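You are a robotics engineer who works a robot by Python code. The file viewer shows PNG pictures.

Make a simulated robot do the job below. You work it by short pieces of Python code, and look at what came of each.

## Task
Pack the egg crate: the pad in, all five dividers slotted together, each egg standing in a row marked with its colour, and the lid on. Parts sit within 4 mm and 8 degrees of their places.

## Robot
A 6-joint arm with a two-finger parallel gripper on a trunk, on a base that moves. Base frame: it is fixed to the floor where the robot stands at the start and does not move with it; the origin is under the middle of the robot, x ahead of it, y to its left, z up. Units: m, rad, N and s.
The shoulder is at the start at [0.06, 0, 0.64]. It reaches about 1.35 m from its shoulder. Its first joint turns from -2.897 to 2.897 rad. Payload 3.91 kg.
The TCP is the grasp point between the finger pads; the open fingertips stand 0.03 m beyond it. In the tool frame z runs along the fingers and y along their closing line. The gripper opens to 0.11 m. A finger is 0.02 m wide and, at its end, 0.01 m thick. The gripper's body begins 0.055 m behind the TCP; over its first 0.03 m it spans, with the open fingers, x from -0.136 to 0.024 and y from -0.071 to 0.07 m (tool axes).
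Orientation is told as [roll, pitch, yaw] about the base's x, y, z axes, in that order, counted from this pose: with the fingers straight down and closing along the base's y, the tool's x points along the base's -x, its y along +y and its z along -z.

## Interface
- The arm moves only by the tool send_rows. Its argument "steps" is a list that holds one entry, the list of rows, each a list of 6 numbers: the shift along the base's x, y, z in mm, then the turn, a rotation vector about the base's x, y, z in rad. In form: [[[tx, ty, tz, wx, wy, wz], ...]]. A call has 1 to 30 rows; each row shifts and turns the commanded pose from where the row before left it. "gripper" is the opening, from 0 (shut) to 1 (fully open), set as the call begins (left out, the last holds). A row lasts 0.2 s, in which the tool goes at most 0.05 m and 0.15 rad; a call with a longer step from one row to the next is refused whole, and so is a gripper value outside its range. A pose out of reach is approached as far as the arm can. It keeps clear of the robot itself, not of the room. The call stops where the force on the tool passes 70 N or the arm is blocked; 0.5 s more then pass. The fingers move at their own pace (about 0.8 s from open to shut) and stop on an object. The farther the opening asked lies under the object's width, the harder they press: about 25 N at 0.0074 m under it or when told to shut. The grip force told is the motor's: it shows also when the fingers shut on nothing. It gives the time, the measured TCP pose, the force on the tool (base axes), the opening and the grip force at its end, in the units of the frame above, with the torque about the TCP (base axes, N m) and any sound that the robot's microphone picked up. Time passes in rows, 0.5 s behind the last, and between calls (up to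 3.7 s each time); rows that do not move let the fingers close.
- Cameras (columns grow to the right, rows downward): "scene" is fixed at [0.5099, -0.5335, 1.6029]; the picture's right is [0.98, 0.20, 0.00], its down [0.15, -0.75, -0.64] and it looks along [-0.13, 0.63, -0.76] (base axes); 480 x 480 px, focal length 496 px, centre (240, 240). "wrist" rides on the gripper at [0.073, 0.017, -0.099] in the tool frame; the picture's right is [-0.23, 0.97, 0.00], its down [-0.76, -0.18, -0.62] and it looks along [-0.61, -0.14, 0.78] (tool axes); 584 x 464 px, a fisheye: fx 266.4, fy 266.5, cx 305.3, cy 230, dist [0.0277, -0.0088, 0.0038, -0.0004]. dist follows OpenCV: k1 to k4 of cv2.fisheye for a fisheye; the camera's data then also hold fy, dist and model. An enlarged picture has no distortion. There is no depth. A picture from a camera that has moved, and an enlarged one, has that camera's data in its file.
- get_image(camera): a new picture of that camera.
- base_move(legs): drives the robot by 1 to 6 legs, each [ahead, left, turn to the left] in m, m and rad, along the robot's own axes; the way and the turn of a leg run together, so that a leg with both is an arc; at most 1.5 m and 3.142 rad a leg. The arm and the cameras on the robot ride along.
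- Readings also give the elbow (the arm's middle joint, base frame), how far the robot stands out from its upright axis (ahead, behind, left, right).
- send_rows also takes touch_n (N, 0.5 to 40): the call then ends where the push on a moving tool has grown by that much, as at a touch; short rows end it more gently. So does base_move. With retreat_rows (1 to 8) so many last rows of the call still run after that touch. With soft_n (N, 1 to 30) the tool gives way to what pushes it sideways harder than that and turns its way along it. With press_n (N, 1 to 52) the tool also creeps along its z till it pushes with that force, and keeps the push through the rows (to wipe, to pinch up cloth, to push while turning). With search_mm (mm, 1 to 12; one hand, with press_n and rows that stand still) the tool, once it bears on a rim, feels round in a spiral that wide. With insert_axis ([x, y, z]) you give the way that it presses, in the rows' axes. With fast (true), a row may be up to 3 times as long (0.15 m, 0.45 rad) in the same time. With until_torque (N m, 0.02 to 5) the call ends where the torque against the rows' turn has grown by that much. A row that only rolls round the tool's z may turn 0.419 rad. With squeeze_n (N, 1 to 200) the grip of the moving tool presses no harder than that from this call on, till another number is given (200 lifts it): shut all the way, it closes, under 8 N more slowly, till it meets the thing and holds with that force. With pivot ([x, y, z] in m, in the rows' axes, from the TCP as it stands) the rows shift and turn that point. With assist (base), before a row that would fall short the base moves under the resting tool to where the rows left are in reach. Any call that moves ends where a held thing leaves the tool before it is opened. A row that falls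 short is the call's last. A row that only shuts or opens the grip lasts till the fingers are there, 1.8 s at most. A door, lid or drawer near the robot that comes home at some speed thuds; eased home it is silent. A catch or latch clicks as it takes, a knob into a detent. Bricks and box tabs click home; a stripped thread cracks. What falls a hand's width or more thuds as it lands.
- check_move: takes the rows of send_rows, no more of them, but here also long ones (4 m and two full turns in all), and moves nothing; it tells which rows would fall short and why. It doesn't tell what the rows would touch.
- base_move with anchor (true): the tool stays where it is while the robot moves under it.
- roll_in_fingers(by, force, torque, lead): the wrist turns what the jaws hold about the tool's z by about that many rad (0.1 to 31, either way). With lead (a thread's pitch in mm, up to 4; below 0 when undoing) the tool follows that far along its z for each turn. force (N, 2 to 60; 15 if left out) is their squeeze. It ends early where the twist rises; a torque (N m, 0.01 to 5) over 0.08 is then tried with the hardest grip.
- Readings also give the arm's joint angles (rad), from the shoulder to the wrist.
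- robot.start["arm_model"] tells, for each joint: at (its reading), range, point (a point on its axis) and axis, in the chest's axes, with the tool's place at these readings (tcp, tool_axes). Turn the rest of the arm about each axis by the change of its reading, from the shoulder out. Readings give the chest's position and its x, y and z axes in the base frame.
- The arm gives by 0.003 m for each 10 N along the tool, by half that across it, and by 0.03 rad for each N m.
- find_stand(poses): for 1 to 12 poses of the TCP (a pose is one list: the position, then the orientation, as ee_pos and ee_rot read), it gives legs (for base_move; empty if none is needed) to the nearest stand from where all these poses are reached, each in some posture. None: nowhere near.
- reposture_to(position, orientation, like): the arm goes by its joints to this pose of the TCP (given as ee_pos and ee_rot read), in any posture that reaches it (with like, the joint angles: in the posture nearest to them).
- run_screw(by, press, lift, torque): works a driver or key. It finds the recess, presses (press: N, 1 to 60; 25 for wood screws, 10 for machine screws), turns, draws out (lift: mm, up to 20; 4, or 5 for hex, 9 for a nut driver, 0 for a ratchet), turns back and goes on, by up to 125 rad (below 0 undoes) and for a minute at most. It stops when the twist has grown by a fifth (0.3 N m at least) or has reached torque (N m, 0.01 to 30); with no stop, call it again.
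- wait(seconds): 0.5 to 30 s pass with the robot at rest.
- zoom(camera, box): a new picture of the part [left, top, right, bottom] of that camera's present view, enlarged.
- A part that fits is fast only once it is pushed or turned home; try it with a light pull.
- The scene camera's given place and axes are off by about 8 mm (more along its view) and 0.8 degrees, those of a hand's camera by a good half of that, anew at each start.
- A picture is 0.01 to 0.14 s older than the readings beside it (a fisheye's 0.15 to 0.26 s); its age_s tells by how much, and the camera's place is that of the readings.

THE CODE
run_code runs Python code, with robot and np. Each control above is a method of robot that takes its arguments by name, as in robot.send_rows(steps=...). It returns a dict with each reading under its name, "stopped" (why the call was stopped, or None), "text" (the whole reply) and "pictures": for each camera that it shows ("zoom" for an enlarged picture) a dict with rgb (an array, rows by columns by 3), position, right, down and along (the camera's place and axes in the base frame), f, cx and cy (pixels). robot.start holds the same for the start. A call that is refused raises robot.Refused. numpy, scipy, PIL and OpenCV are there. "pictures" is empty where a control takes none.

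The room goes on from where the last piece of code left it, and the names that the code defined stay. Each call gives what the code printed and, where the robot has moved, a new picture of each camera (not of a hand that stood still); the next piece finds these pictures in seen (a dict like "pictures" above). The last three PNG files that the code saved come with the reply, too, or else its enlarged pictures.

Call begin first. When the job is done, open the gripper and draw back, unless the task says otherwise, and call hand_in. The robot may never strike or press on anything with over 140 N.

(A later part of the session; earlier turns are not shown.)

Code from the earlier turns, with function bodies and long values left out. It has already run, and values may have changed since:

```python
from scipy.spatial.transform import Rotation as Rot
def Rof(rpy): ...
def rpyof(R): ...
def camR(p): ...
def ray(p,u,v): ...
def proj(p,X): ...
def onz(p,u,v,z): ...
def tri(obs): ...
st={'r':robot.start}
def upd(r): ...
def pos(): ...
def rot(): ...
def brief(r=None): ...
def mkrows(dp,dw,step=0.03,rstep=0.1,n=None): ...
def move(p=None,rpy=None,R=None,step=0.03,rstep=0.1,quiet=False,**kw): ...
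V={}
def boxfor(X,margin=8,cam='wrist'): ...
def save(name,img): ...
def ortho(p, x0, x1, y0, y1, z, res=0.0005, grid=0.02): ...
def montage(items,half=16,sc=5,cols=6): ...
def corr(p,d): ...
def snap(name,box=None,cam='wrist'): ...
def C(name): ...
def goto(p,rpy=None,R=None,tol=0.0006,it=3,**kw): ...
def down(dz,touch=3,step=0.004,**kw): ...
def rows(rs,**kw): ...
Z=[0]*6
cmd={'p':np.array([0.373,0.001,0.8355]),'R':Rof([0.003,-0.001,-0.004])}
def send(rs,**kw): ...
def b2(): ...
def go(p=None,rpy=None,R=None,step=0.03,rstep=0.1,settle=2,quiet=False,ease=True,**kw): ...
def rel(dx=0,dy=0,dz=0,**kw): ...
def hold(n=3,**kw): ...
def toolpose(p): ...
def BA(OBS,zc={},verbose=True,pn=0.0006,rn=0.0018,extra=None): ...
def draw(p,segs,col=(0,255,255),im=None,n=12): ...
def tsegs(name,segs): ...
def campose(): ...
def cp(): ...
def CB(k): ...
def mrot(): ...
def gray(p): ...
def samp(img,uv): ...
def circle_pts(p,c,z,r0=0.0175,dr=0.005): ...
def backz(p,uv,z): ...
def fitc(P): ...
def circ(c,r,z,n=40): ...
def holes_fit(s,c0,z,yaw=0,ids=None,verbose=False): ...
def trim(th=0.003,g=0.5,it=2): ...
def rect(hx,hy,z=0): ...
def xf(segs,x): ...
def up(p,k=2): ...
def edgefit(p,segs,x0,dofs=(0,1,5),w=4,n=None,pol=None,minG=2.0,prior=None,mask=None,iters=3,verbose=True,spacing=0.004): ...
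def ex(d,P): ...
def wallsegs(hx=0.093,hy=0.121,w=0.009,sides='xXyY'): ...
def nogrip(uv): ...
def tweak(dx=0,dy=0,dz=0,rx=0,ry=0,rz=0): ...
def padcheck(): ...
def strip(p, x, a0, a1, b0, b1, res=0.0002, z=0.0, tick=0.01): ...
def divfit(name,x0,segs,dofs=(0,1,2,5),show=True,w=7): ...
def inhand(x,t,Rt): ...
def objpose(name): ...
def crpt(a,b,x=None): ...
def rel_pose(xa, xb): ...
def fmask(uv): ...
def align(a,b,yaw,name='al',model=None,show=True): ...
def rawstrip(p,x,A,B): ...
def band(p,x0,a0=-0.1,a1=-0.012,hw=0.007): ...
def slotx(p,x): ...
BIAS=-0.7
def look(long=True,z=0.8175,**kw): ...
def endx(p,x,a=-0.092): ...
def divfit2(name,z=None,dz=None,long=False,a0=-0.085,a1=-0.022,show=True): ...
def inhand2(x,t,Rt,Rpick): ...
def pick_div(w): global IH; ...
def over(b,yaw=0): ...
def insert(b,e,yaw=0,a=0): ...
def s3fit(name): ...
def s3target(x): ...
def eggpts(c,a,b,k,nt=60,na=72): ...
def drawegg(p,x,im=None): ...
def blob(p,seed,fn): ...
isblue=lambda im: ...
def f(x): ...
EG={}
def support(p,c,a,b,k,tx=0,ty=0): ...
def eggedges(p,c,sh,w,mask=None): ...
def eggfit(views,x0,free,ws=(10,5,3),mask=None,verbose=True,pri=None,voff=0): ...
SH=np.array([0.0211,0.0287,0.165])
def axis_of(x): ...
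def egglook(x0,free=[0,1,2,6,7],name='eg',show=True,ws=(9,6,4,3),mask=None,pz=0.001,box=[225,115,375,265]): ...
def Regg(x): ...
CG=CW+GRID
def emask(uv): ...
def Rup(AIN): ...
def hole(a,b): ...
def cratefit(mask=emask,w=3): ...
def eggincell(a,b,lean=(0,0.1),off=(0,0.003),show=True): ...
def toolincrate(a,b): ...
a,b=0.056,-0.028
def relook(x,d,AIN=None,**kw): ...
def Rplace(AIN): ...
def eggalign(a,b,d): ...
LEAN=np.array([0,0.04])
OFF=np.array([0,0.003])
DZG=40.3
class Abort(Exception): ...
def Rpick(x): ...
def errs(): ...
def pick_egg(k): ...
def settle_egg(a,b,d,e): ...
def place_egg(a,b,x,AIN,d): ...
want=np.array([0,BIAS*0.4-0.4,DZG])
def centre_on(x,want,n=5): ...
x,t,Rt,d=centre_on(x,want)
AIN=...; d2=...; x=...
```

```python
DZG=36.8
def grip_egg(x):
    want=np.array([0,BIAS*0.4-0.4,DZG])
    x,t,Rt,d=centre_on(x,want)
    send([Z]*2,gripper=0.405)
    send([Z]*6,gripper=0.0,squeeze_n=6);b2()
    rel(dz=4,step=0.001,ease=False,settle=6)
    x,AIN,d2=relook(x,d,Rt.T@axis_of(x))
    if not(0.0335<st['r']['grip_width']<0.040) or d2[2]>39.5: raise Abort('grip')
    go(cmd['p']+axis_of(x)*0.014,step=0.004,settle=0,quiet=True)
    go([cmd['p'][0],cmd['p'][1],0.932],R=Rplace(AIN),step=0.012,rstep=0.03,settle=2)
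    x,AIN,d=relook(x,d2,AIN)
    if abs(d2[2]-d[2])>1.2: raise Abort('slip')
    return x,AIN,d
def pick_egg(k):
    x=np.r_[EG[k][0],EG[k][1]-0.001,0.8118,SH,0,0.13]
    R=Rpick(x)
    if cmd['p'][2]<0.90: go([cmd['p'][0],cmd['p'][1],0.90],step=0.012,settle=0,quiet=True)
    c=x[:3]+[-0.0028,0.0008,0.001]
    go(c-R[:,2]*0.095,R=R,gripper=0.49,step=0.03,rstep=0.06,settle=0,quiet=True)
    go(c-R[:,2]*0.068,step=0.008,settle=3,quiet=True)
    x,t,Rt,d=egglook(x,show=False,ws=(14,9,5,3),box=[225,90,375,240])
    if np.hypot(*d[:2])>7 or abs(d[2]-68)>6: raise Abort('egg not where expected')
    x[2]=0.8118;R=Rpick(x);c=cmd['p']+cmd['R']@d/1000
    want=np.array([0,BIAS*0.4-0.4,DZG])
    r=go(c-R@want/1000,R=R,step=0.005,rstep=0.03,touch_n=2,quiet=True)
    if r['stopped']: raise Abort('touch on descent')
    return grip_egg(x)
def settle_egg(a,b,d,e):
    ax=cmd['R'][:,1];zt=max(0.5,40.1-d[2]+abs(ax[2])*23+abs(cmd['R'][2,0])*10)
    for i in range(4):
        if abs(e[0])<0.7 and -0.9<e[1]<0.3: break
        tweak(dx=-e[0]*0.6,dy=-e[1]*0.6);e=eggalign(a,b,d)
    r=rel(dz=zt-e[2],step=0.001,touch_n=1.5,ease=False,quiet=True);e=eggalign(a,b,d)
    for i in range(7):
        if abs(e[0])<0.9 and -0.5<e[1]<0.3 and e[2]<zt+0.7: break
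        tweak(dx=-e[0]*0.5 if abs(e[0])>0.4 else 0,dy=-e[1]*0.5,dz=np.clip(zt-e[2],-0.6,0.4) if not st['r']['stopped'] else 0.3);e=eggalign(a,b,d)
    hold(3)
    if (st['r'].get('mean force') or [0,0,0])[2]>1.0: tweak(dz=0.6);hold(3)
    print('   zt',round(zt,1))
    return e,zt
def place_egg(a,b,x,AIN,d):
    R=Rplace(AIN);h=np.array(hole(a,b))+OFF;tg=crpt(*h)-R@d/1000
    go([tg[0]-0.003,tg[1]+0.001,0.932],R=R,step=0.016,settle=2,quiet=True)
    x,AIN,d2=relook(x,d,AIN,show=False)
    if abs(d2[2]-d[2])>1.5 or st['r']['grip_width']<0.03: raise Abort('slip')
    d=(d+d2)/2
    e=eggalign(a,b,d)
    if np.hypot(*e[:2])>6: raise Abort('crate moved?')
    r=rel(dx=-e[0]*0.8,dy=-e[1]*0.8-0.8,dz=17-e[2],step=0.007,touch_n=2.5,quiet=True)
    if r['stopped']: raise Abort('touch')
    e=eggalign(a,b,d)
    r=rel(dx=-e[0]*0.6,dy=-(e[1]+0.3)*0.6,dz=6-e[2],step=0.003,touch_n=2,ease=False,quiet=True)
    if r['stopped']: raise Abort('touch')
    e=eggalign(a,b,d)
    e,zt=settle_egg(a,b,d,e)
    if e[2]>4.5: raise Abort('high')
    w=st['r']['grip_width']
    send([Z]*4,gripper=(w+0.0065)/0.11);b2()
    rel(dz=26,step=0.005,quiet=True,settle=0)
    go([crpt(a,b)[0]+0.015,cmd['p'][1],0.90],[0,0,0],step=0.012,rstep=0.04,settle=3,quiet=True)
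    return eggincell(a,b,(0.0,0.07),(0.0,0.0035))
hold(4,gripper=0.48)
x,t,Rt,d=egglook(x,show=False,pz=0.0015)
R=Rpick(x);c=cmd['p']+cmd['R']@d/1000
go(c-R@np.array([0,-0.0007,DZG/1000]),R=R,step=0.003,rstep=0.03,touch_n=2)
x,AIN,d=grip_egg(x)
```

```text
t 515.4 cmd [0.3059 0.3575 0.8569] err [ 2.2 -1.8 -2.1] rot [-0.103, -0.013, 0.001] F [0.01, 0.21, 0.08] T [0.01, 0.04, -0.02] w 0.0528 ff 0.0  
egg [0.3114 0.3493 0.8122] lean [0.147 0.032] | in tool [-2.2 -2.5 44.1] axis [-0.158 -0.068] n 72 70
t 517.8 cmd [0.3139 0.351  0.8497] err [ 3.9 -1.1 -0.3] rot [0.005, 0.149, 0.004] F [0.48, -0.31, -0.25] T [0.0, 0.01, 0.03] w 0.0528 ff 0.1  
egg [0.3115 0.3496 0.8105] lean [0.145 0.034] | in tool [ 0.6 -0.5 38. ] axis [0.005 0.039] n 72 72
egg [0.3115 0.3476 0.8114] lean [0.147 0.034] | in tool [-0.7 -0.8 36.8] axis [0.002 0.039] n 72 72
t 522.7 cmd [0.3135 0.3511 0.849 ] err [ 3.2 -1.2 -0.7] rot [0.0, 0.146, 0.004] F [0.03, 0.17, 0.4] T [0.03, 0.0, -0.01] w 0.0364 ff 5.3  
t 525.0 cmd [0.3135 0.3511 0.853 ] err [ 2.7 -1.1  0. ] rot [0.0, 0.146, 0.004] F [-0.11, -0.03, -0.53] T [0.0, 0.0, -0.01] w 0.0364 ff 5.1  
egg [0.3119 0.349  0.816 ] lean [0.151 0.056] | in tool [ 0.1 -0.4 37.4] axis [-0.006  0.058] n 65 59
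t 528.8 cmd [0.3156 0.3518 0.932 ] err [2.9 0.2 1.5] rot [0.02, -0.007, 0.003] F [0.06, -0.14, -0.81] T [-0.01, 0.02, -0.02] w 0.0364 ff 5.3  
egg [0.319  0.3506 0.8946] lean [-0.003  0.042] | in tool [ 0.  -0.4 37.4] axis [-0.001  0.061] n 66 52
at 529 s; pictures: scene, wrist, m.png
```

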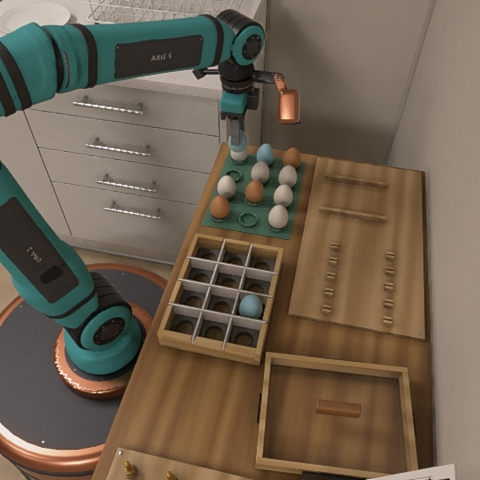

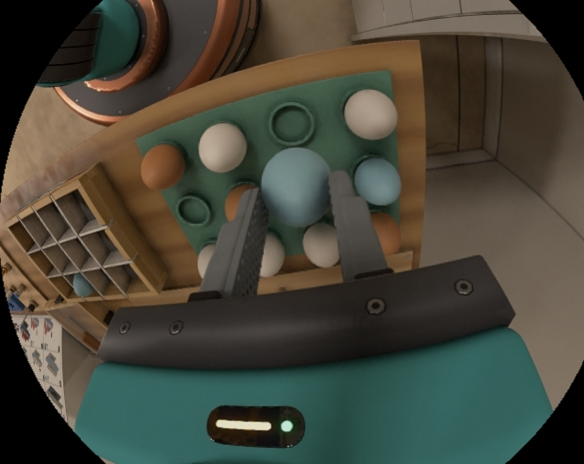

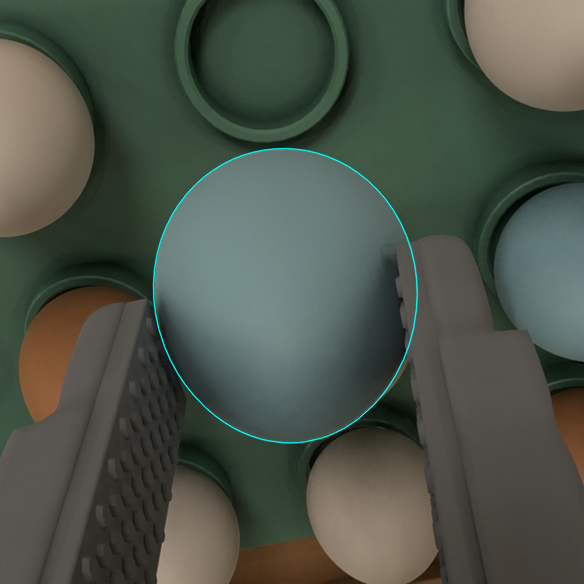

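```python
x,o=place_egg(0.0,-0.028,x,AIN,d)
```

```text
egg [ 0.3722 -0.0291  0.8937] lean [0.011 0.038] | in tool [-0.3 -0.5 38.1] axis [-0.017  0.058] n 67 59
   crate [ 0.3721 -0.0005  0.8262 -0.0084] egg off target [ 0.1 -2.7 77.7]
   crate [ 0.3725 -0.0016  0.8255 -0.0107] egg off target [ 0.1  0.3 17.8]
   crate [ 0.3721 -0.0006  0.8258 -0.0097] egg off target [ 1.3 -0.3  6. ]
   crate [ 0.3725 -0.0011  0.8257 -0.0105] egg off target [ 0.7 -0.6  6. ]
   crate [ 0.3717 -0.002   0.826  -0.0101] egg off target [-0.9 -0.1  5.9]
   crate [ 0.3717 -0.0005  0.8271 -0.0102] egg off target [-0.4  1.   6. ]
   crate [ 0.3714 -0.0014  0.8254 -0.0089] egg off target [ 0.4 -0.   6. ]
   crate [ 0.3719 -0.0017  0.8266 -0.0098] egg off target [0.6 0.6 1.9]
   crate [ 0.3725 -0.0016  0.8261 -0.0106] egg off target [ 0.4 -0.5  2.8]
   crate [ 0.3713 -0.0019  0.8256 -0.0105] egg off target [-0.2  0.3  2.8]
t 547.3 cmd [ 0.3676 -0.0254  0.8567] err [ 4.  -0.4 -0.7] rot [0.02, -0.007, 0.003] F [0.03, 0.07, -0.69] T [-0.01, 0.04, -0.03] w 0.0364 ff 4.9  
   zt 2.8
t 548.5 cmd [ 0.3676 -0.0254  0.8567] err [ 4.3 -0.6 -1.2] rot [0.02, -0.005, 0.003] F [0.19, -0.15, -0.04] T [0.0, 0.0, -0.01] w 0.0436 ff 0.2  
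cell 0.0 -0.028 centre off hole [ 0.7 -3.1] lean [ 0.031 -0.208] deg 12.0 sphere off [ 0.5 -1.5] n 72 70
at 552 s; pictures: scene, wrist, m.png
```

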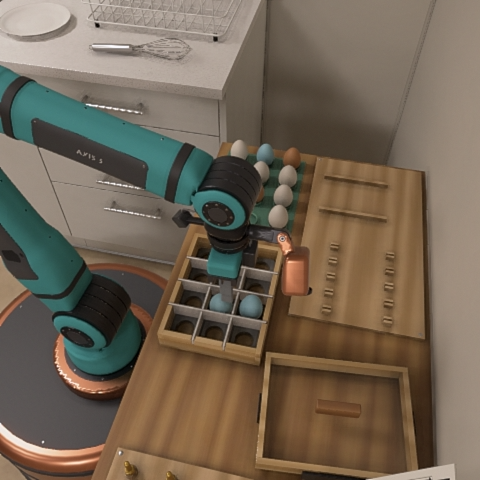

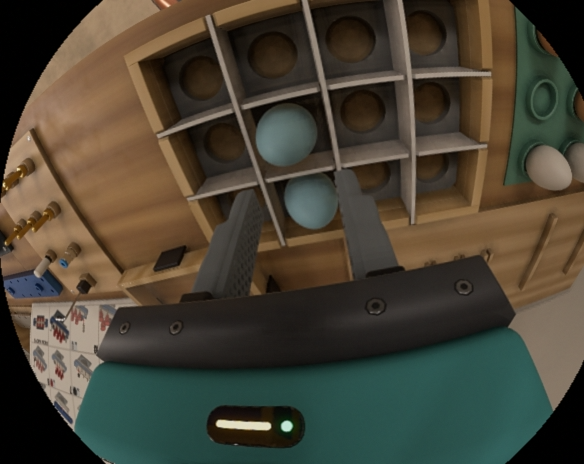

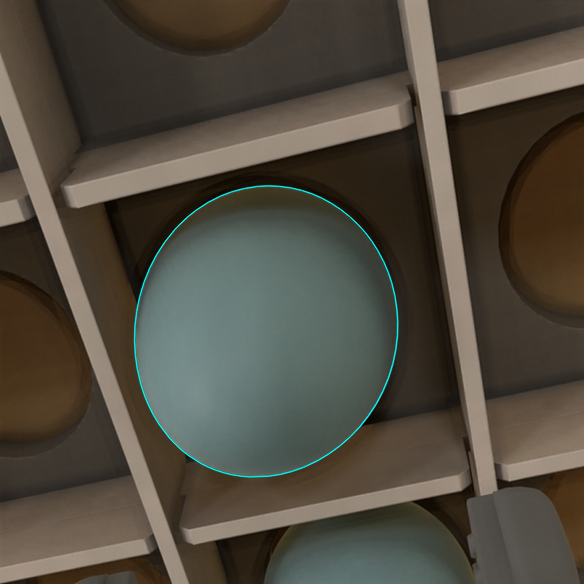

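```python
HOLES=sum([circ(((i-1)*0.056,(j-1.5)*0.056),0.018,0,24) for i in range(3) for j in range(4) if not(j==1 and i>0)],[])
res=[]
for p in ([0.42,-0.03,0.96],[0.42,0.03,0.96],[0.43,0.0,0.92]):
    go(p,[0,0,0],step=0.015,settle=3,quiet=True)
    xc=cratefit();s=C('al')
    xp=edgefit(s,HOLES,np.r_[xc[:3]+[0,0,-0.0304],xc[3:]],dofs=range(6),w=2.5,mask=emask,prior=[0.003,0.003,0.001,0.003,0.003,0.005])
    print(xc,rel_pose(xp,xc));res.append(rel_pose(xp,xc))
    eggincell(0.056,-0.028,(0.03,0.1),(0,0.0035),show=False);eggincell(0,-0.028,(0.03,-0.18),(0,-0.003),show=False)
save('m',draw(up(s),xf(CG,xc)+xf(HOLES,xp)))
```

```text
fit [ 0.3722 -0.0014  0.7957  0.0045  0.0042 -0.0042] n 186 inl 171 med 0.24
[ 0.3721 -0.0012  0.8265  0.0042  0.0014 -0.0102] [ 0.0002 -0.0004 -0.0308  0.0003  0.0028  0.006 ]
cell 0.056 -0.028 centre off hole [1.3 3.9] lean [0.082 0.146] deg 9.6 sphere off [0.7 2.8] n 72 66
cell 0 -0.028 centre off hole [ 0.9 -3.1] lean [ 0.056 -0.221] deg 13.1 sphere off [ 0.5 -1.4] n 72 71
fit [ 0.3712 -0.0007  0.7951  0.0037 -0.0017 -0.0034] n 206 inl 175 med 0.25
[ 0.371  -0.0004  0.8262  0.0053 -0.0012 -0.0095] [ 0.0001 -0.0004 -0.0312 -0.0016 -0.0005  0.0061]
cell 0.056 -0.028 centre off hole [1.3 3.7] lean [0.089 0.118] deg 8.4 sphere off [0.6 2.8] n 72 57
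cell 0 -0.028 centre off hole [ 0.8 -2.9] lean [ 0.03  -0.231] deg 13.4 sphere off [ 0.6 -1.1] n 72 67
fit [ 0.372  -0.0021  0.794   0.0016 -0.001  -0.0033] n 170 inl 152 med 0.24
[ 0.3719 -0.0018  0.8248  0.0016 -0.0007 -0.0103] [ 0.0002 -0.0004 -0.0308  0.     -0.0003  0.007 ]
cell 0.056 -0.028 centre off hole [1.3 3.8] lean [0.071 0.126] deg 8.3 sphere off [0.7 2.9] n 69 64
cell 0 -0.028 centre off hole [ 1. -3.] lean [ 0.027 -0.214] deg 12.4 sphere off [ 0.8 -1.3] n 72 71
at 558 s; pictures: scene, wrist, m.png
```

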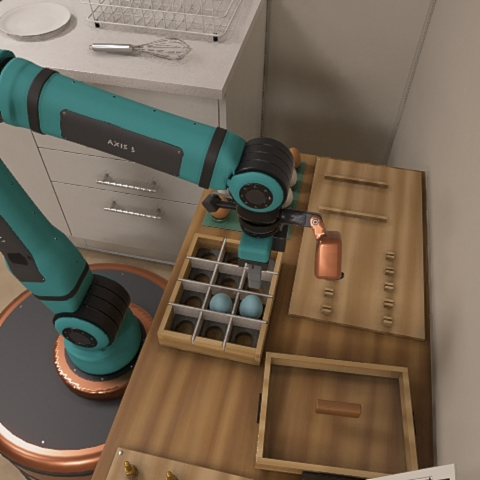

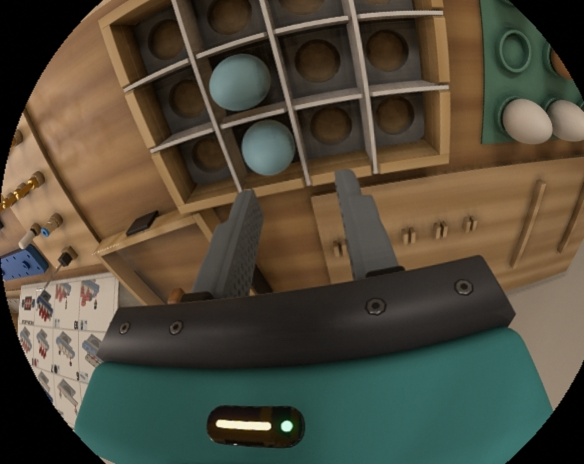

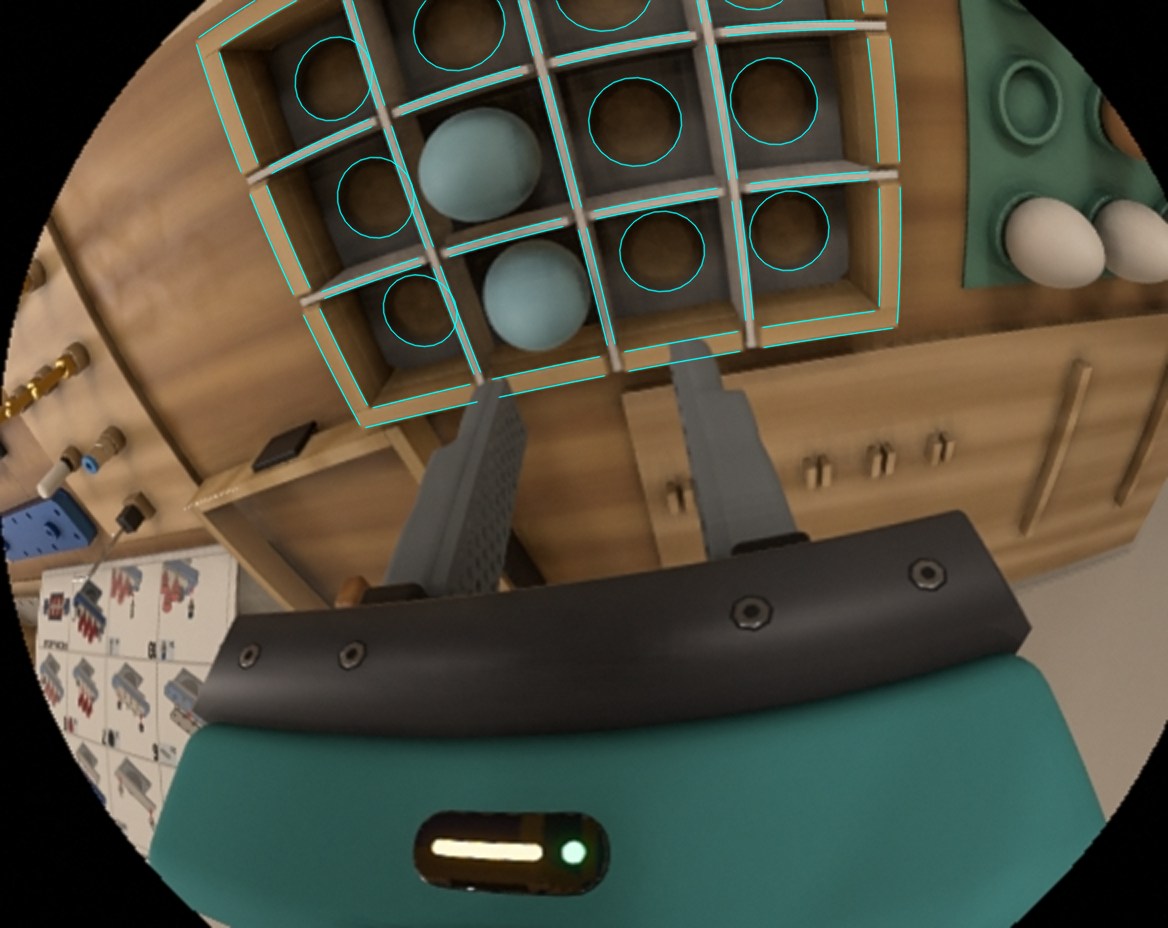

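```python
prm=np.r_[0.00015,-0.0004,-0.0305,0,0,0.0063]
LEAN=np.array([0,0.025]);OFF=np.array([0.0002,0.0016]);DZG=37.2
def settle_egg(a,b,d,e):
    ax=cmd['R'][:,1];zt=max(0.5,39.8-d[2]+abs(ax[2])*23+abs(cmd['R'][2,0])*10)
    for i in range(3):
        if abs(e[0])<1.0 and abs(e[1])<0.8: break
        tweak(dx=-e[0]*0.6,dy=-e[1]*0.6);e=eggalign(a,b,d)
    r=rel(dz=zt-e[2],step=0.001,touch_n=1.5,ease=False,quiet=True);e=eggalign(a,b,d)
    for i in range(10):
        if abs(e[0])<0.45 and abs(e[1])<0.35 and e[2]<zt+0.6: break
        tweak(dx=-e[0]*0.5,dy=-e[1]*0.5,dz=np.clip((zt-e[2])*0.6,-0.6,0.4) if not st['r']['stopped'] else 0.3);e=eggalign(a,b,d)
    hold(3)
    if (st['r'].get('mean force') or [0,0,0])[2]>1.0: tweak(dz=0.6);hold(3)
    print('   zt',round(zt,1))
    return e,zt
x,AIN,d=pick_egg((1,3))
x,o=place_egg(-0.056,-0.028,x,AIN,d)
```

```text
egg [0.3758 0.4171 0.8119] lean [-0.018  0.139] | in tool [-0.4  3.2 68.7] axis [0.017 0.032] n 72 72
egg [0.3751 0.4172 0.812 ] lean [-0.011  0.139] | in tool [ 0.7 -1.  38.1] axis [-0.006  0.023] n 72 72
egg [0.376  0.417  0.8117] lean [-0.01   0.138] | in tool [-0.2 -0.5 37.9] axis [-0.007  0.022] n 72 72
t 570.8 cmd [0.3714 0.4237 0.8481] err [ 2.4 -1.6  2. ] rot [-0.12, -0.02, 0.007] F [-0.13, -0.34, 0.7] T [-0.02, -0.01, 0.02] w 0.0353 ff 4.1  
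t 573.1 cmd [0.3714 0.4237 0.8521] err [ 2.6 -3.   1.6] rot [-0.111, -0.018, 0.007] F [-0.14, 0.38, 1.77] T [0.03, 0.02, 0.02] w 0.0318 ff 3.9  
egg [0.3756 0.4154 0.8112] lean [0.007 0.166] | in tool [-0.2 -0.3 42.8] axis [-0.026  0.052] n 63 59
Traceback (most recent call last):
  File "code99", line 17, in <module>
    x,AIN,d=pick_egg((1,3))
            ~~~~~~~~^^^^^^^
  File "code96", line 29, in pick_egg
    return grip_egg(x)
  File "code96", line 10, in grip_egg
    if not(0.0335<st['r']['grip_width']<0.040) or d2[2]>39.5: raise Abort('grip')
                                                              ^^^^^^^^^^^^^^^^^^^
Abort: grip
at 573 s; pictures: scene, wrist, m.png
```

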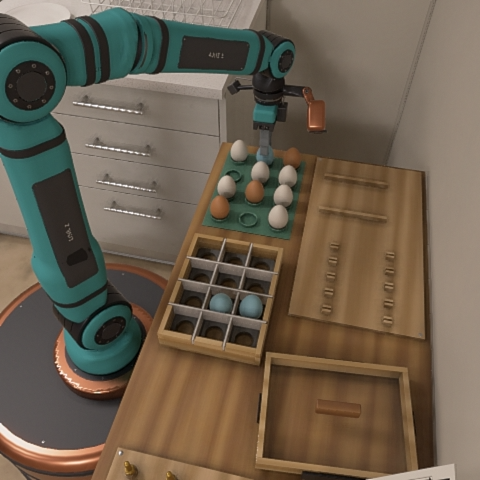

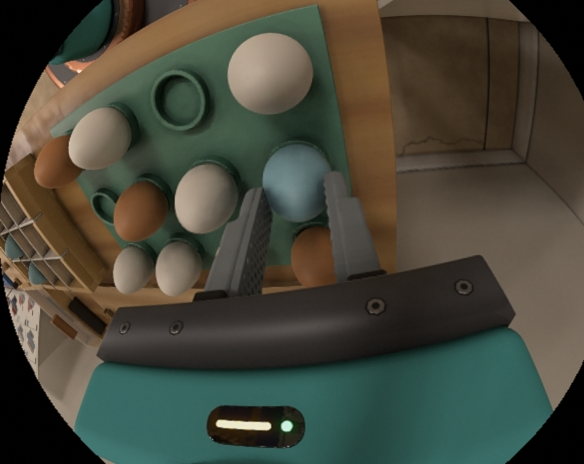

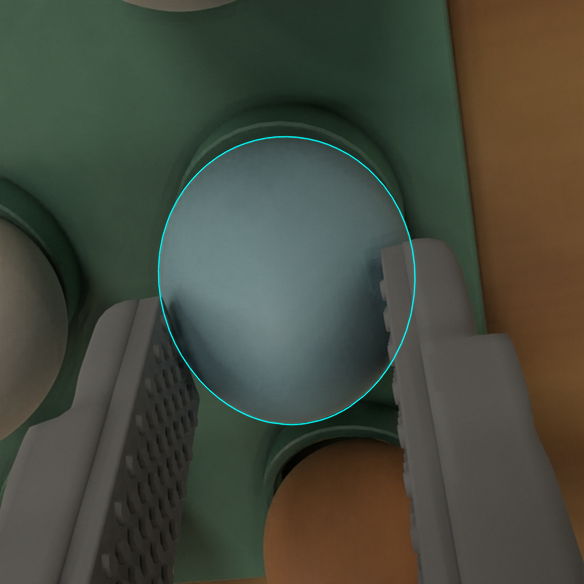

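```python
KNOWN=('t','ee_pos','ee_rot','contact_force','mean force','wrist_torque','grip_width','finger_force','joint angles','elbow','robot x, y, heading','stands out','chest position','chest axes',"joints allow a turn about the tool's z of")
def upd(r):
    st['r']=r
    ex=[l for l in r['text'].split('\n') if l.split(':')[0] not in KNOWN and not l.startswith('stopped in row')]
    if ex: print('!!',ex)
    return r
DZG=35.6
def grip_egg(x,dzg=None):
    want=np.array([0,BIAS*0.4-0.3,dzg or DZG])
    x,t,Rt,d=centre_on(x,want)
    send([Z]*2,gripper=0.41)
    send([Z]*6,gripper=0.0,squeeze_n=7);b2()
    rel(dz=3.5,step=0.001,ease=False,settle=5)
    x,AIN,d2=relook(x,d,Rt.T@axis_of(x),show=False)
    if not(0.034<st['r']['grip_width']<0.041) or d2[2]>38.8: raise Abort('grip')
    hold(7,gripper=0.0,squeeze_n=3)
    hold(5,gripper=0.0,squeeze_n=7.5)
    x,AIN,d3=relook(x,d2,AIN,show=False)
    if not(0.034<st['r']['grip_width']<0.041) or d3[2]>d2[2]+1.0: raise Abort('proof')
    go(cmd['p']+axis_of(x)*0.014,step=0.004,settle=0,quiet=True)
    go([cmd['p'][0],cmd['p'][1],0.930],R=Rplace(AIN),step=0.010,rstep=0.03,settle=2)
    x,AIN,d=relook(x,d3,AIN)
    if abs(d3[2]-d[2])>1.2: raise Abort('slip')
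    return x,AIN,d
def regrip(x,dzg=None):
    hold(4,gripper=0.48)
    hold(5)
    x,t,Rt,d=egglook(x,show=False,pz=0.0015,ws=(14,9,5,3))
    R=Rpick(x);c=cmd['p']+cmd['R']@d/1000
    go(c-R@np.array([0,-0.0007,(dzg or DZG)/1000]),R=R,step=0.003,rstep=0.03,touch_n=2)
    return grip_egg(x,dzg)
x,AIN,d=regrip(np.r_[0.3756,0.4158,0.8118,SH,0,0.14])
```

```text
t 574.3 cmd [0.3714 0.4237 0.8521] err [ 2.  -1.5  1.2] rot [-0.113, -0.016, 0.007] F [0.04, 0.2, 0.58] T [0.01, -0.01, 0.03] w 0.0528 ff 0.0  
t 575.4 cmd [0.3714 0.4237 0.8521] err [ 2.  -1.5  1.2] rot [-0.113, -0.016, 0.007] F [0.0, -0.22, 0.07] T [-0.02, 0.04, -0.02] w 0.0528 ff 0.1  
egg [0.3755 0.4179 0.8116] lean [0.018 0.198] | in tool [-0.6 -0.1 41.3] axis [-0.034  0.086] n 72 72
t 577.0 cmd [0.3734 0.4258 0.8461] err [ 2.8 -2.   0.5] rot [-0.176, 0.019, 0.0] F [0.18, 0.35, 0.11] T [-0.01, 0.01, -0.01] w 0.0528 ff 0.1  
egg [0.3747 0.4166 0.8123] lean [0.016 0.201] | in tool [ 0.6 -0.3 35.3] axis [0.005 0.025] n 72 72
t 580.0 cmd [0.3734 0.4258 0.8461] err [ 2.9 -2.3  0.5] rot [-0.173, 0.018, 0.0] F [0.11, 0.1, 0.96] T [-0.03, 0.04, 0.03] w 0.0364 ff 7.5  
t 581.9 cmd [0.3734 0.4258 0.8496] err [ 2.5 -1.2 -1. ] rot [-0.173, 0.018, 0.0] F [-0.28, 0.13, -0.51] T [0.01, 0.02, -0.02] w 0.0364 ff 7.5  
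egg [0.3749 0.4178 0.8151] lean [0.013 0.199] | in tool [ 0.9 -0.4 35.4] axis [0.006 0.026] n 66 58
t 583.4 cmd [0.3734 0.4258 0.8496] err [ 2.5 -1.5 -0.5] rot [-0.173, 0.019, 0.001] F [-0.03, -0.05, -0.6] T [0.01, -0.01, -0.04] w 0.0364 ff 2.3  
t 584.5 cmd [0.3734 0.4258 0.8496] err [ 2.5 -1.3 -0.6] rot [-0.173, 0.019, 0.001] F [0.05, 0.06, -0.46] T [-0.01, -0.01, -0.01] w 0.0364 ff 6.9  
egg [0.3746 0.4163 0.8136] lean [0.022 0.21 ] | in tool [ 0.9 -0.4 35.7] axis [-0.001  0.038] n 65 59
t 588.5 cmd [0.3737 0.4287 0.93  ] err [ 2.5 -0.4  0.4] rot [0.012, -0.002, 0.004] F [0.08, -0.07, -0.61] T [0.02, -0.03, -0.02] w 0.0364 ff 6.7  
egg [0.3749 0.4268 0.8945] lean [0.001 0.023] | in tool [ 0.8 -0.5 36. ] axis [-0.003  0.035] n 66 58
at 589 s; pictures: scene, wrist, m.png
```

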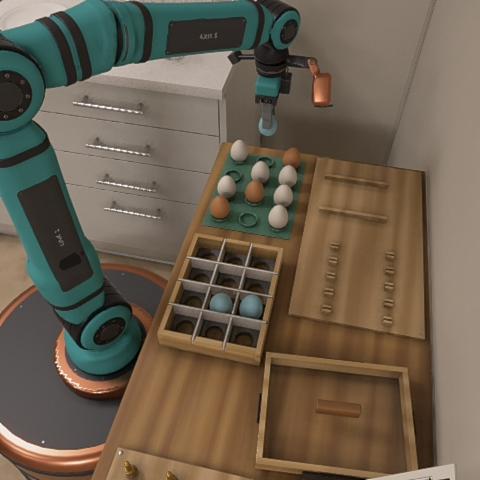

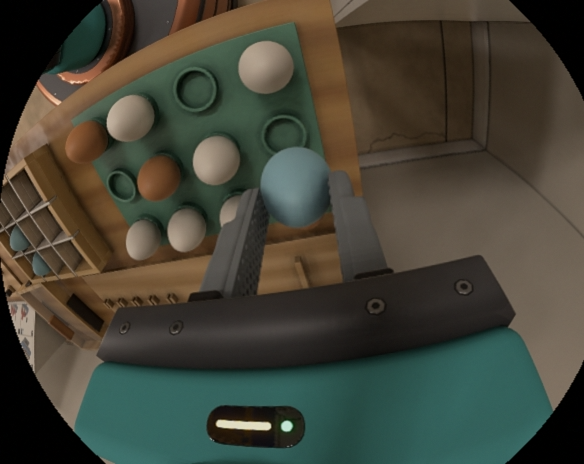

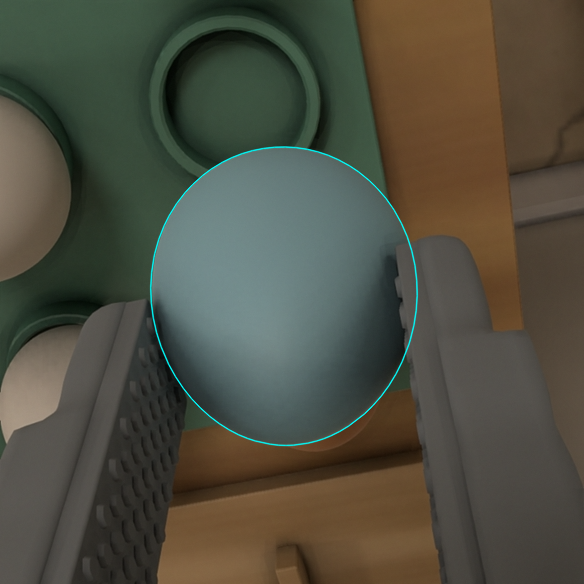

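```python
def place_egg(a,b,x,AIN,d):
    R=Rplace(AIN);h=np.array(hole(a,b))+OFF;tg=crpt(*h)-R@d/1000
    go([tg[0]-0.003,tg[1]+0.001,0.930],R=R,step=0.016,settle=2,quiet=True)
    x,AIN,d2=relook(x,d,AIN,show=False)
    if abs(d2[2]-d[2])>1.5 or st['r']['grip_width']<0.033: raise Abort('slip')
    d=(d+d2)/2
    e=eggalign(a,b,d)
    if np.hypot(*e[:2])>6: raise Abort('crate moved?')
    r=rel(dx=-e[0]*0.8,dy=-e[1]*0.8,dz=18-e[2],step=0.007,touch_n=2.5,quiet=True)
    if r['stopped']: raise Abort('touch')
    e=eggalign(a,b,d)
    r=rel(dx=-e[0]*0.6,dy=-e[1]*0.6,dz=7.5-e[2],step=0.003,touch_n=2,ease=False,quiet=True)
    if r['stopped']: raise Abort('touch')
    e=eggalign(a,b,d)
    e,zt=settle_egg(a,b,d,e)
    if e[2]>5.5: raise Abort('high')
    w=st['r']['grip_width']
    send([Z]*4,gripper=(w+0.0065)/0.11);b2()
    rel(dz=26,step=0.005,quiet=True,settle=0)
    go([crpt(a,b)[0]+0.002,cmd['p'][1],0.895],[0,0,0],step=0.012,rstep=0.04,settle=6,quiet=True)
    return eggincell(a,b,(0.0,0.07),(0.0,0.002))
x,o=place_egg(-0.056,-0.028,x,AIN,d)
```

```text
egg [ 0.3155 -0.0274  0.894 ] lean [0.027 0.033] | in tool [ 0.3 -0.6 37. ] axis [-0.029  0.041] n 65 53
   crate [ 0.3716 -0.0007  0.8265 -0.0092] egg off target [-0.9  0.2 77.7]
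   crate [ 0.3716 -0.0019  0.8261 -0.0105] egg off target [ 0.8 -1.1 18.3]
   crate [ 0.3713 -0.0014  0.8254 -0.0085] egg off target [ 1.  -1.1  7.5]
   crate [ 0.3718 -0.0018  0.8263 -0.0095] egg off target [ 0.1 -0.2  7.6]
   crate [ 0.3722 -0.0016  0.8261 -0.0096] egg off target [-0.1  0.7  3.6]
   crate [ 0.3722 -0.0016  0.826  -0.0098] egg off target [-0.1  0.7  3.6]
   crate [ 0.3714 -0.0017  0.826  -0.0087] egg off target [ 0.3 -0.2  3.9]
t 605.9 cmd [ 0.3137 -0.0266  0.8554] err [ 2.7 -0.2  0.9] rot [0.006, -0.003, 0.001] F [0.0, -0.04, -0.87] T [-0.01, -0.02, 0.02] w 0.0364 ff 6.4  
   zt 3.6
t 607.1 cmd [ 0.3137 -0.0266  0.8554] err [ 2.3 -0.2  0.6] rot [0.006, -0.003, 0.001] F [0.23, 0.06, -0.25] T [0.0, 0.01, 0.03] w 0.043 ff 0.1  
cell -0.056 -0.028 centre off hole [1.  3.2] lean [0.042 0.088] deg 5.6 sphere off [0.7 2.5] n 72 71
at 611 s; pictures: scene, wrist, m.png
```

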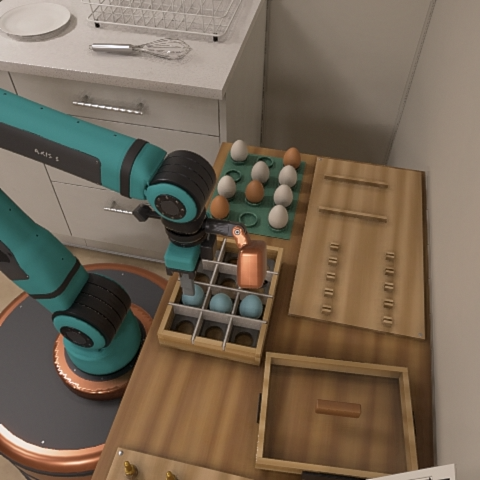

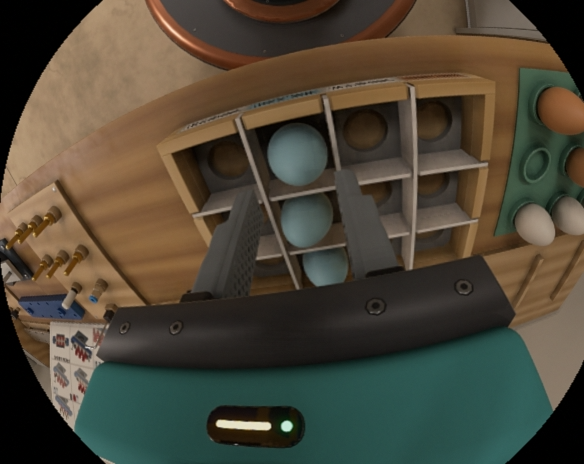

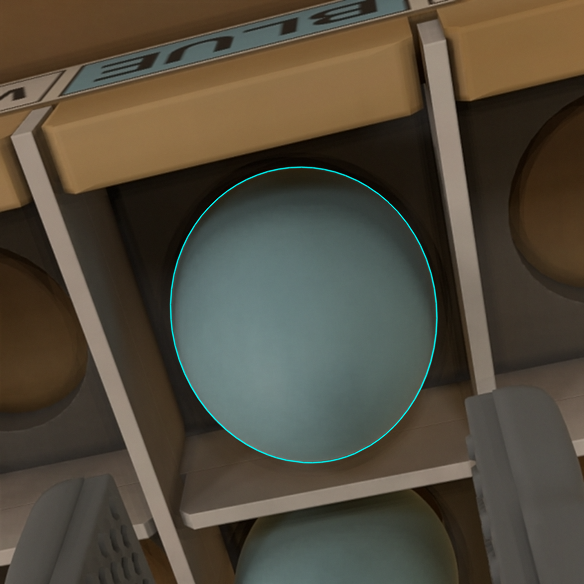

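```python
YAW=np.pi/2
def Rplace(AIN):
    R=Rof([0,0,YAW]);w=R@AIN;tgt=np.r_[LEAN,np.sqrt(1-LEAN@LEAN)];v=np.cross(w,tgt)
    return Rot.from_rotvec(v/np.linalg.norm(v)*np.arcsin(np.linalg.norm(v))).as_matrix()@R
def tipstate(a,b):
    xc=cratefit();t,Rt=toolpose(V['al']);h=hole(a,b);Rc=Rot.from_euler('xyz',xc[3:])
    o=(Rc.inv().apply(t+Rt@[0,BIAS/1000*0.6,0.03]-xc[:3])-[h[0],h[1],0])*1000
    print('tips off hole',np.round(o,1),'(z above rim)');return o
a,b=0,-0.028
go([0.37,-0.03,0.92],step=0.02,quiet=True)
R=Rot.from_rotvec([0.10,0,0]).as_matrix()@Rof([0,0,YAW])
go([0.3695,-0.040,0.89],R=R,gripper=0.42,step=0.01,settle=4)
o=tipstate(a,b)
x,oo=eggincell(a,b,(0.03,-0.21),(0.0005,-0.003))
```

```text
t 616.7 cmd [ 0.3695 -0.04    0.89  ] err [4.4 1.  0.7] rot [-0.004, -0.099, 1.578] F [-0.06, -0.02, 0.23] T [0.04, 0.0, 0.0] w 0.0461 ff 0.0  
tips off hole [ 2.9 -7.6 34.6] (z above rim)
cell 0 -0.028 centre off hole [ 0.5 -3.7] lean [ 0.034 -0.159] deg 9.3 sphere off [ 0.2 -2.4] n 56 54
at 617 s; pictures: scene, wrist, m.png
```

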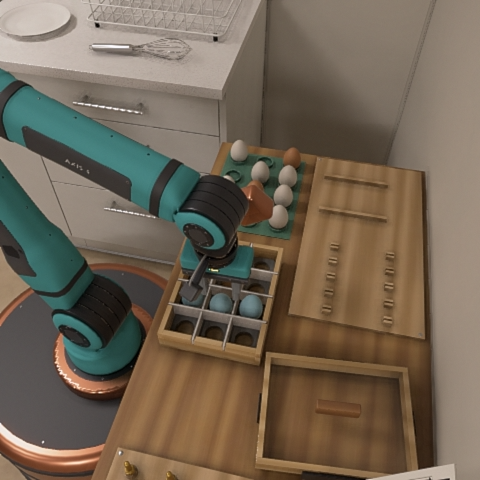

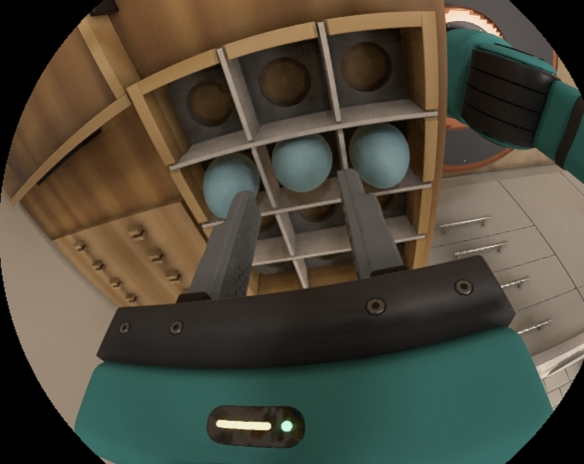

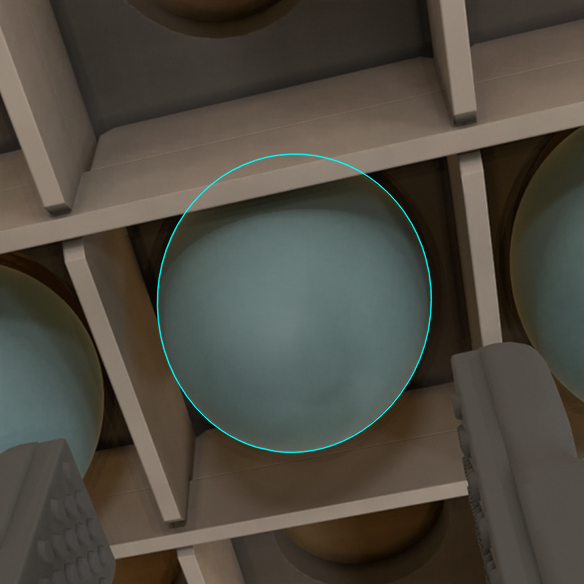

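```python
def tips_to(a,b,tg,o=None):
    o=tipstate(a,b) if o is None else o
    if o[2]>12:
        r=rel(dx=(tg[0]-o[0])*0.8,dy=(tg[1]-o[1])*0.8,dz=0,quiet=True);o=tipstate(a,b)
        r=rel(dx=(tg[0]-o[0])*0.5,dy=(tg[1]-o[1])*0.5,dz=10-o[2],step=0.004,touch_n=1.5,quiet=True);o=tipstate(a,b)
        if r['stopped']: raise Abort('touch')
    for i in range(6):
        e=np.array(tg)-o
        if abs(e[0])<0.7 and abs(e[1])<0.8 and e[2]>-0.4: break
        if st['r']['stopped'] and e[2]>-1.2: tweak(dx=e[0]*0.5,dy=e[1]*0.5,dz=0.2)
        else: rel(dx=e[0]*0.5,dy=e[1]*0.5,dz=min(e[2]*0.9,0.3),step=0.0015,touch_n=1.5,ease=False,quiet=True)
        o=tipstate(a,b)
    return o
send([Z]*2,gripper=0.395)
o=tips_to(a,b,(0.6,-5.6,0.7),o)
hold(3)
hold(6,gripper=0.0,squeeze_n=7.5)
t,Rt=campose()
x,t,Rt,d=egglook(np.r_[t+Rt@[0,-0.0003,0.040],SH,0.03,-0.2],pz=0.002,show=False)
rel(dz=2.5,step=0.001,ease=False,settle=6)
x,AIN,d=relook(x,d,Rt.T@axis_of(x))
```

```text
tips off hole [-0.1 -6.3 34.8] (z above rim)
tips off hole [-0.1 -6.6 11.6] (z above rim)
tips off hole [ 0.8 -5.6  0.5] (z above rim)
t 623.1 cmd [ 0.3684 -0.0375  0.8554] err [2.9 0.8 0.4] rot [-0.004, -0.099, 1.575] F [0.39, 0.13, 0.48] T [0.0, 0.0, -0.03] w 0.0431 ff 0.0  
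t 625.3 cmd [ 0.3684 -0.0375  0.8554] err [2.9 0.5 0.3] rot [-0.004, -0.099, 1.575] F [-1.21, -0.03, 2.34] T [-0.03, 0.1, 0.02] w 0.0333 ff 5.6  
egg [ 0.3714 -0.0313  0.8167] lean [ 0.001 -0.132] | in tool [-1.5 -0.5 41.4] axis [ 0.034 -0.004] n 43 36
t 627.2 cmd [ 0.3684 -0.0375  0.8579] err [3.3 1.3 0.5] rot [-0.004, -0.099, 1.575] F [-0.16, 0.07, 0.15] T [-0.01, 0.01, 0.01] w 0.031 ff 7.0  
egg [ 0.372  -0.0328  0.8151] lean [-0.064 -0.128] | in tool [-1.4 -0.7 44. ] axis [0.029 0.061] n 42 38
at 627 s; pictures: scene, wrist, m.png
```

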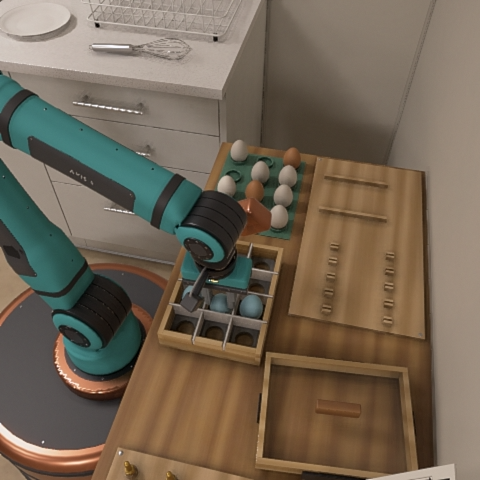

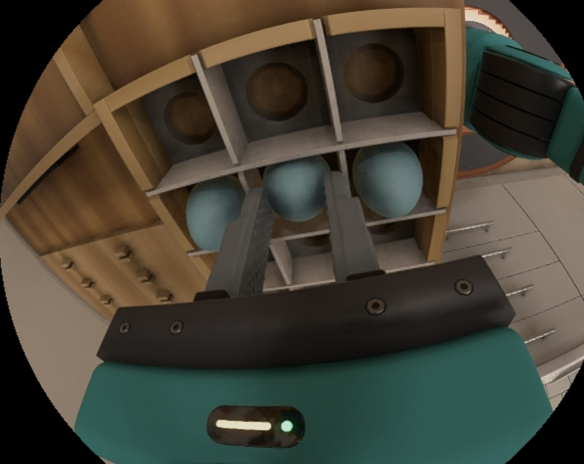

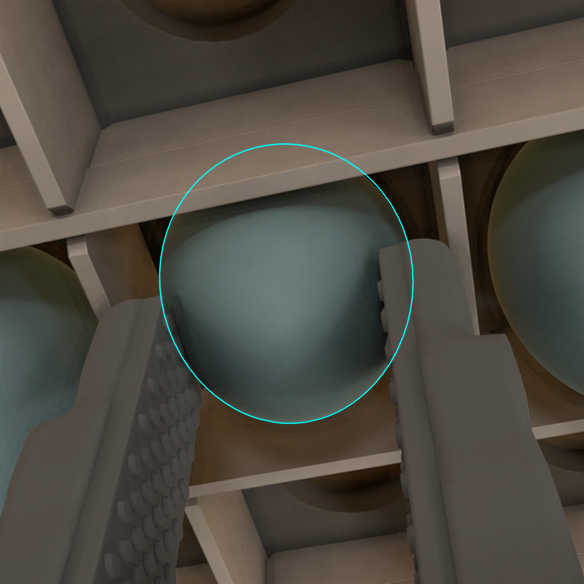

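```python
hold(4,gripper=0.39)
rel(dz=28,step=0.005,quiet=True)
def survey(cells,**kw):
    out={}
    for a,b in cells:
        tg=crpt(a,b);go([tg[0]+0.003,tg[1],0.897],[0,0,0],gripper=0.5,step=0.015,settle=4,quiet=True)
        best=None
        for ln,of in (((0.0,0.1),(0,0.003)),((0,-0.12),(0,-0.002))):
            x,o,ni=eggincell2(a,b,ln,of)
            if best is None or ni>best[2]: best=(x,o,ni)
            if ni>=66: break
        x,o,ni=best;sp=o[:2]-10.5*x[6:];u=sp-18*x[6:]
        print('cell',a,b,'centre',np.round(o[:2],1),'lean',np.round(x[6:],3),'deg',round(np.degrees(np.hypot(*x[6:])),1),'sphere',np.round(sp,1),'u',np.round(u,1),'inl',ni)
        out[a,b]=(x,o)
    return out
def eggincell2(a,b,lean,off):
    xc=cratefit();Rc=Rot.from_euler('xyz',xc[3:]);h=hole(a,b)
    c=xc[:3]+Rc.apply([h[0]+off[0],h[1]+off[1],-0.0385+0.0286])
    uv=proj(C('al'),c)[0];box=[uv[0]-60,max(0,uv[1]-60),uv[0]+60,max(0,uv[1]-60)+120]
    s=snap('eg',box)
    x,n,ni=eggfit([(s,2)],np.r_[c,SH,lean],[0,1,2,6,7],ws=(16,10,6,4,3),verbose=False,pri=[.01,.01,0.0003,.001,.002,.1,.1,.1])
    o=(Rc.inv().apply(x[:3]-xc[:3])-[h[0],h[1],0])*1000
    save('m',drawegg(s,x))
    return x,o,ni
go([cmd['p'][0],cmd['p'][1],0.90],step=0.01,quiet=True)
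S=survey([(0.056,-0.028),(-0.056,-0.028),(0,-0.028)])
```

```text
t 628.4 cmd [ 0.3684 -0.0375  0.8579] err [3.  1.1 0.7] rot [-0.004, -0.099, 1.575] F [0.05, -0.01, 0.01] T [0.01, 0.03, 0.01] w 0.0428 ff 0.0  
cell 0.056 -0.028 centre [0.7 3.7] lean [0.079 0.143] deg 9.3 sphere [-0.2  2.2] u [-1.6 -0.4] inl 67
cell -0.056 -0.028 centre [1.3 3. ] lean [0.056 0.082] deg 5.7 sphere [0.7 2.1] u [-0.3  0.7] inl 70
cell 0 -0.028 centre [ 0.4 -3.1] lean [-0.058 -0.21 ] deg 12.5 sphere [ 1.  -0.9] u [2.1 2.9] inl 72
at 642 s; pictures: scene, wrist, m.png
```

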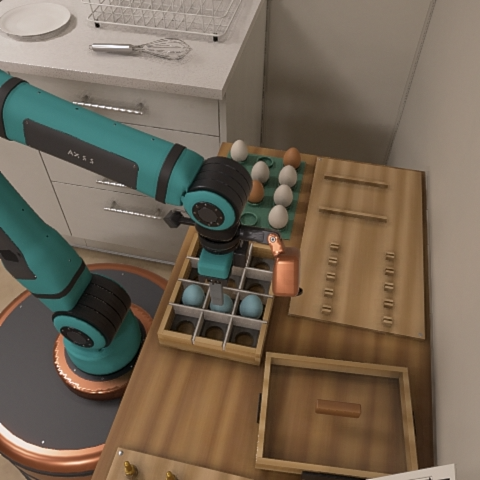

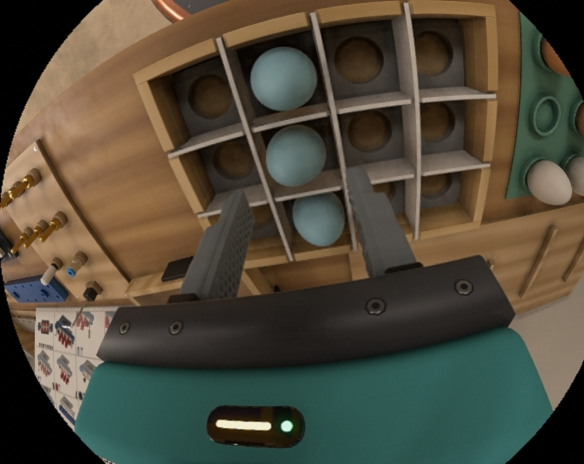

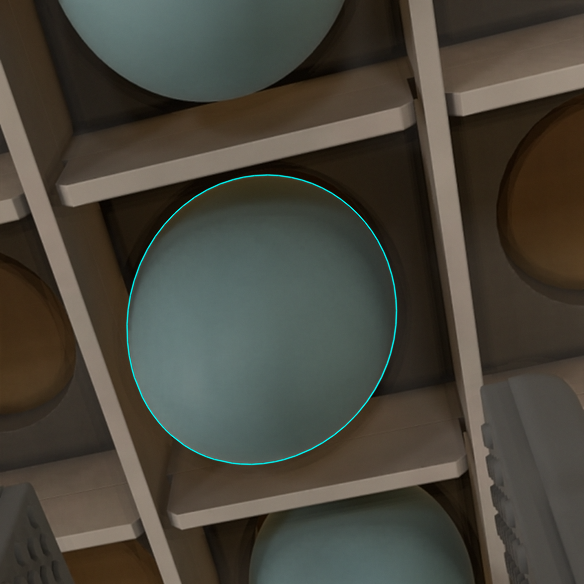

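```python
def incrate(p,xc):
    q={k:v for k,v in p.items()};Rc=Rot.from_euler('xyz',xc[3:]).inv()
    q['position']=Rc.apply(np.array(p['position'])-xc[:3])
    for k in('right','down','along'): q[k]=Rc.apply(np.array(p[k]))
    return q
ZC=-0.0385+0.0286
def eggview(a,b,xc):
    h=hole(a,b);c=xc[:3]+Rot.from_euler('xyz',xc[3:]).apply([h[0],h[1],ZC])
    uv=proj(C('al'),c)[0];v0=max(0,uv[1]-58)
    return incrate(snap('eg',[uv[0]-58,v0,uv[0]+58,v0+116]),xc)
EV={}
def viewfrom(a,b,yaw,cells):
    tg=crpt(a,b)+Rot.from_euler('z',yaw).apply([0.008,0,0])
    go([tg[0]-0.003,tg[1],0.905],[0,0,yaw],gripper=0.7,step=0.02,settle=4,quiet=True)
    xc=cratefit()
    for c in cells: EV[c,round(yaw,1)]=eggview(*c,xc)
def fit2(c,yaws=(0,1.6),show=False):
    h=hole(*c);best=None
    vs=[(EV[c,y],2) for y in yaws]
    for ln in ((0.03,0.1),(0,-0.12),(0.12,0),(-0.12,0)):
        x0=np.r_[h[0]+0.0004+ln[0]*0.025,h[1]+0.0006+ln[1]*0.025,ZC,SH,ln]
        x,n,ni=eggfit(vs,x0,[0,1,2,6,7],ws=(14,8,5,3),verbose=False,pri=[.01,.01,0.0002,.001,.002,.1,.2,.2],voff=0.0004)
        if best is None or ni>best[1]: best=(x,ni,eggfit.off.copy())
        if ni>=60*len(vs): break
    x,ni,off=best;o=(x[:2]-h)*1000
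    print('cell',c,'centre',np.round(o,1),'lean',np.round(x[6:],3),'deg',round(np.degrees(np.hypot(*x[6:])),1),'sphere',np.round(o-10.5*x[6:],1),'u',np.round(o-28.5*x[6:],1),'inl',ni,'off',np.round(off[:,:2].ravel()*1000,1))
    if show: save('m',np.hstack([drawegg(p,np.r_[x[:3]+off[i],x[3:]]) for i,(p,m) in enumerate(vs)]))
    return x
BL=[(0.056,-0.028),(0,-0.028),(-0.056,-0.028)]
for c in BL: viewfrom(*c,0,[c])
viewfrom(0,-0.028,np.pi/2,[])
for c in BL: viewfrom(*c,np.pi/2,[c])
EX={c:fit2(c,show=c[0]>0) for c in BL}
```

```text
cell (0.056, -0.028) centre [0.7 3.5] lean [0.069 0.151] deg 9.5 sphere [-0.   1.9] u [-1.3 -0.8] inl 140 off [-0.2  0.2  0.2 -0.2]
cell (0, -0.028) centre [ 0.5 -3.2] lean [-0.061 -0.201] deg 12.0 sphere [ 1.2 -1.1] u [2.3 2.5] inl 136 off [-0.1  0.2  0.1 -0.2]
cell (-0.056, -0.028) centre [1.2 2.8] lean [0.052 0.091] deg 6.0 sphere [0.7 1.8] u [-0.3  0.2] inl 143 off [-0.   0.3  0.  -0.3]
at 658 s; pictures: scene, wrist, m.png
```

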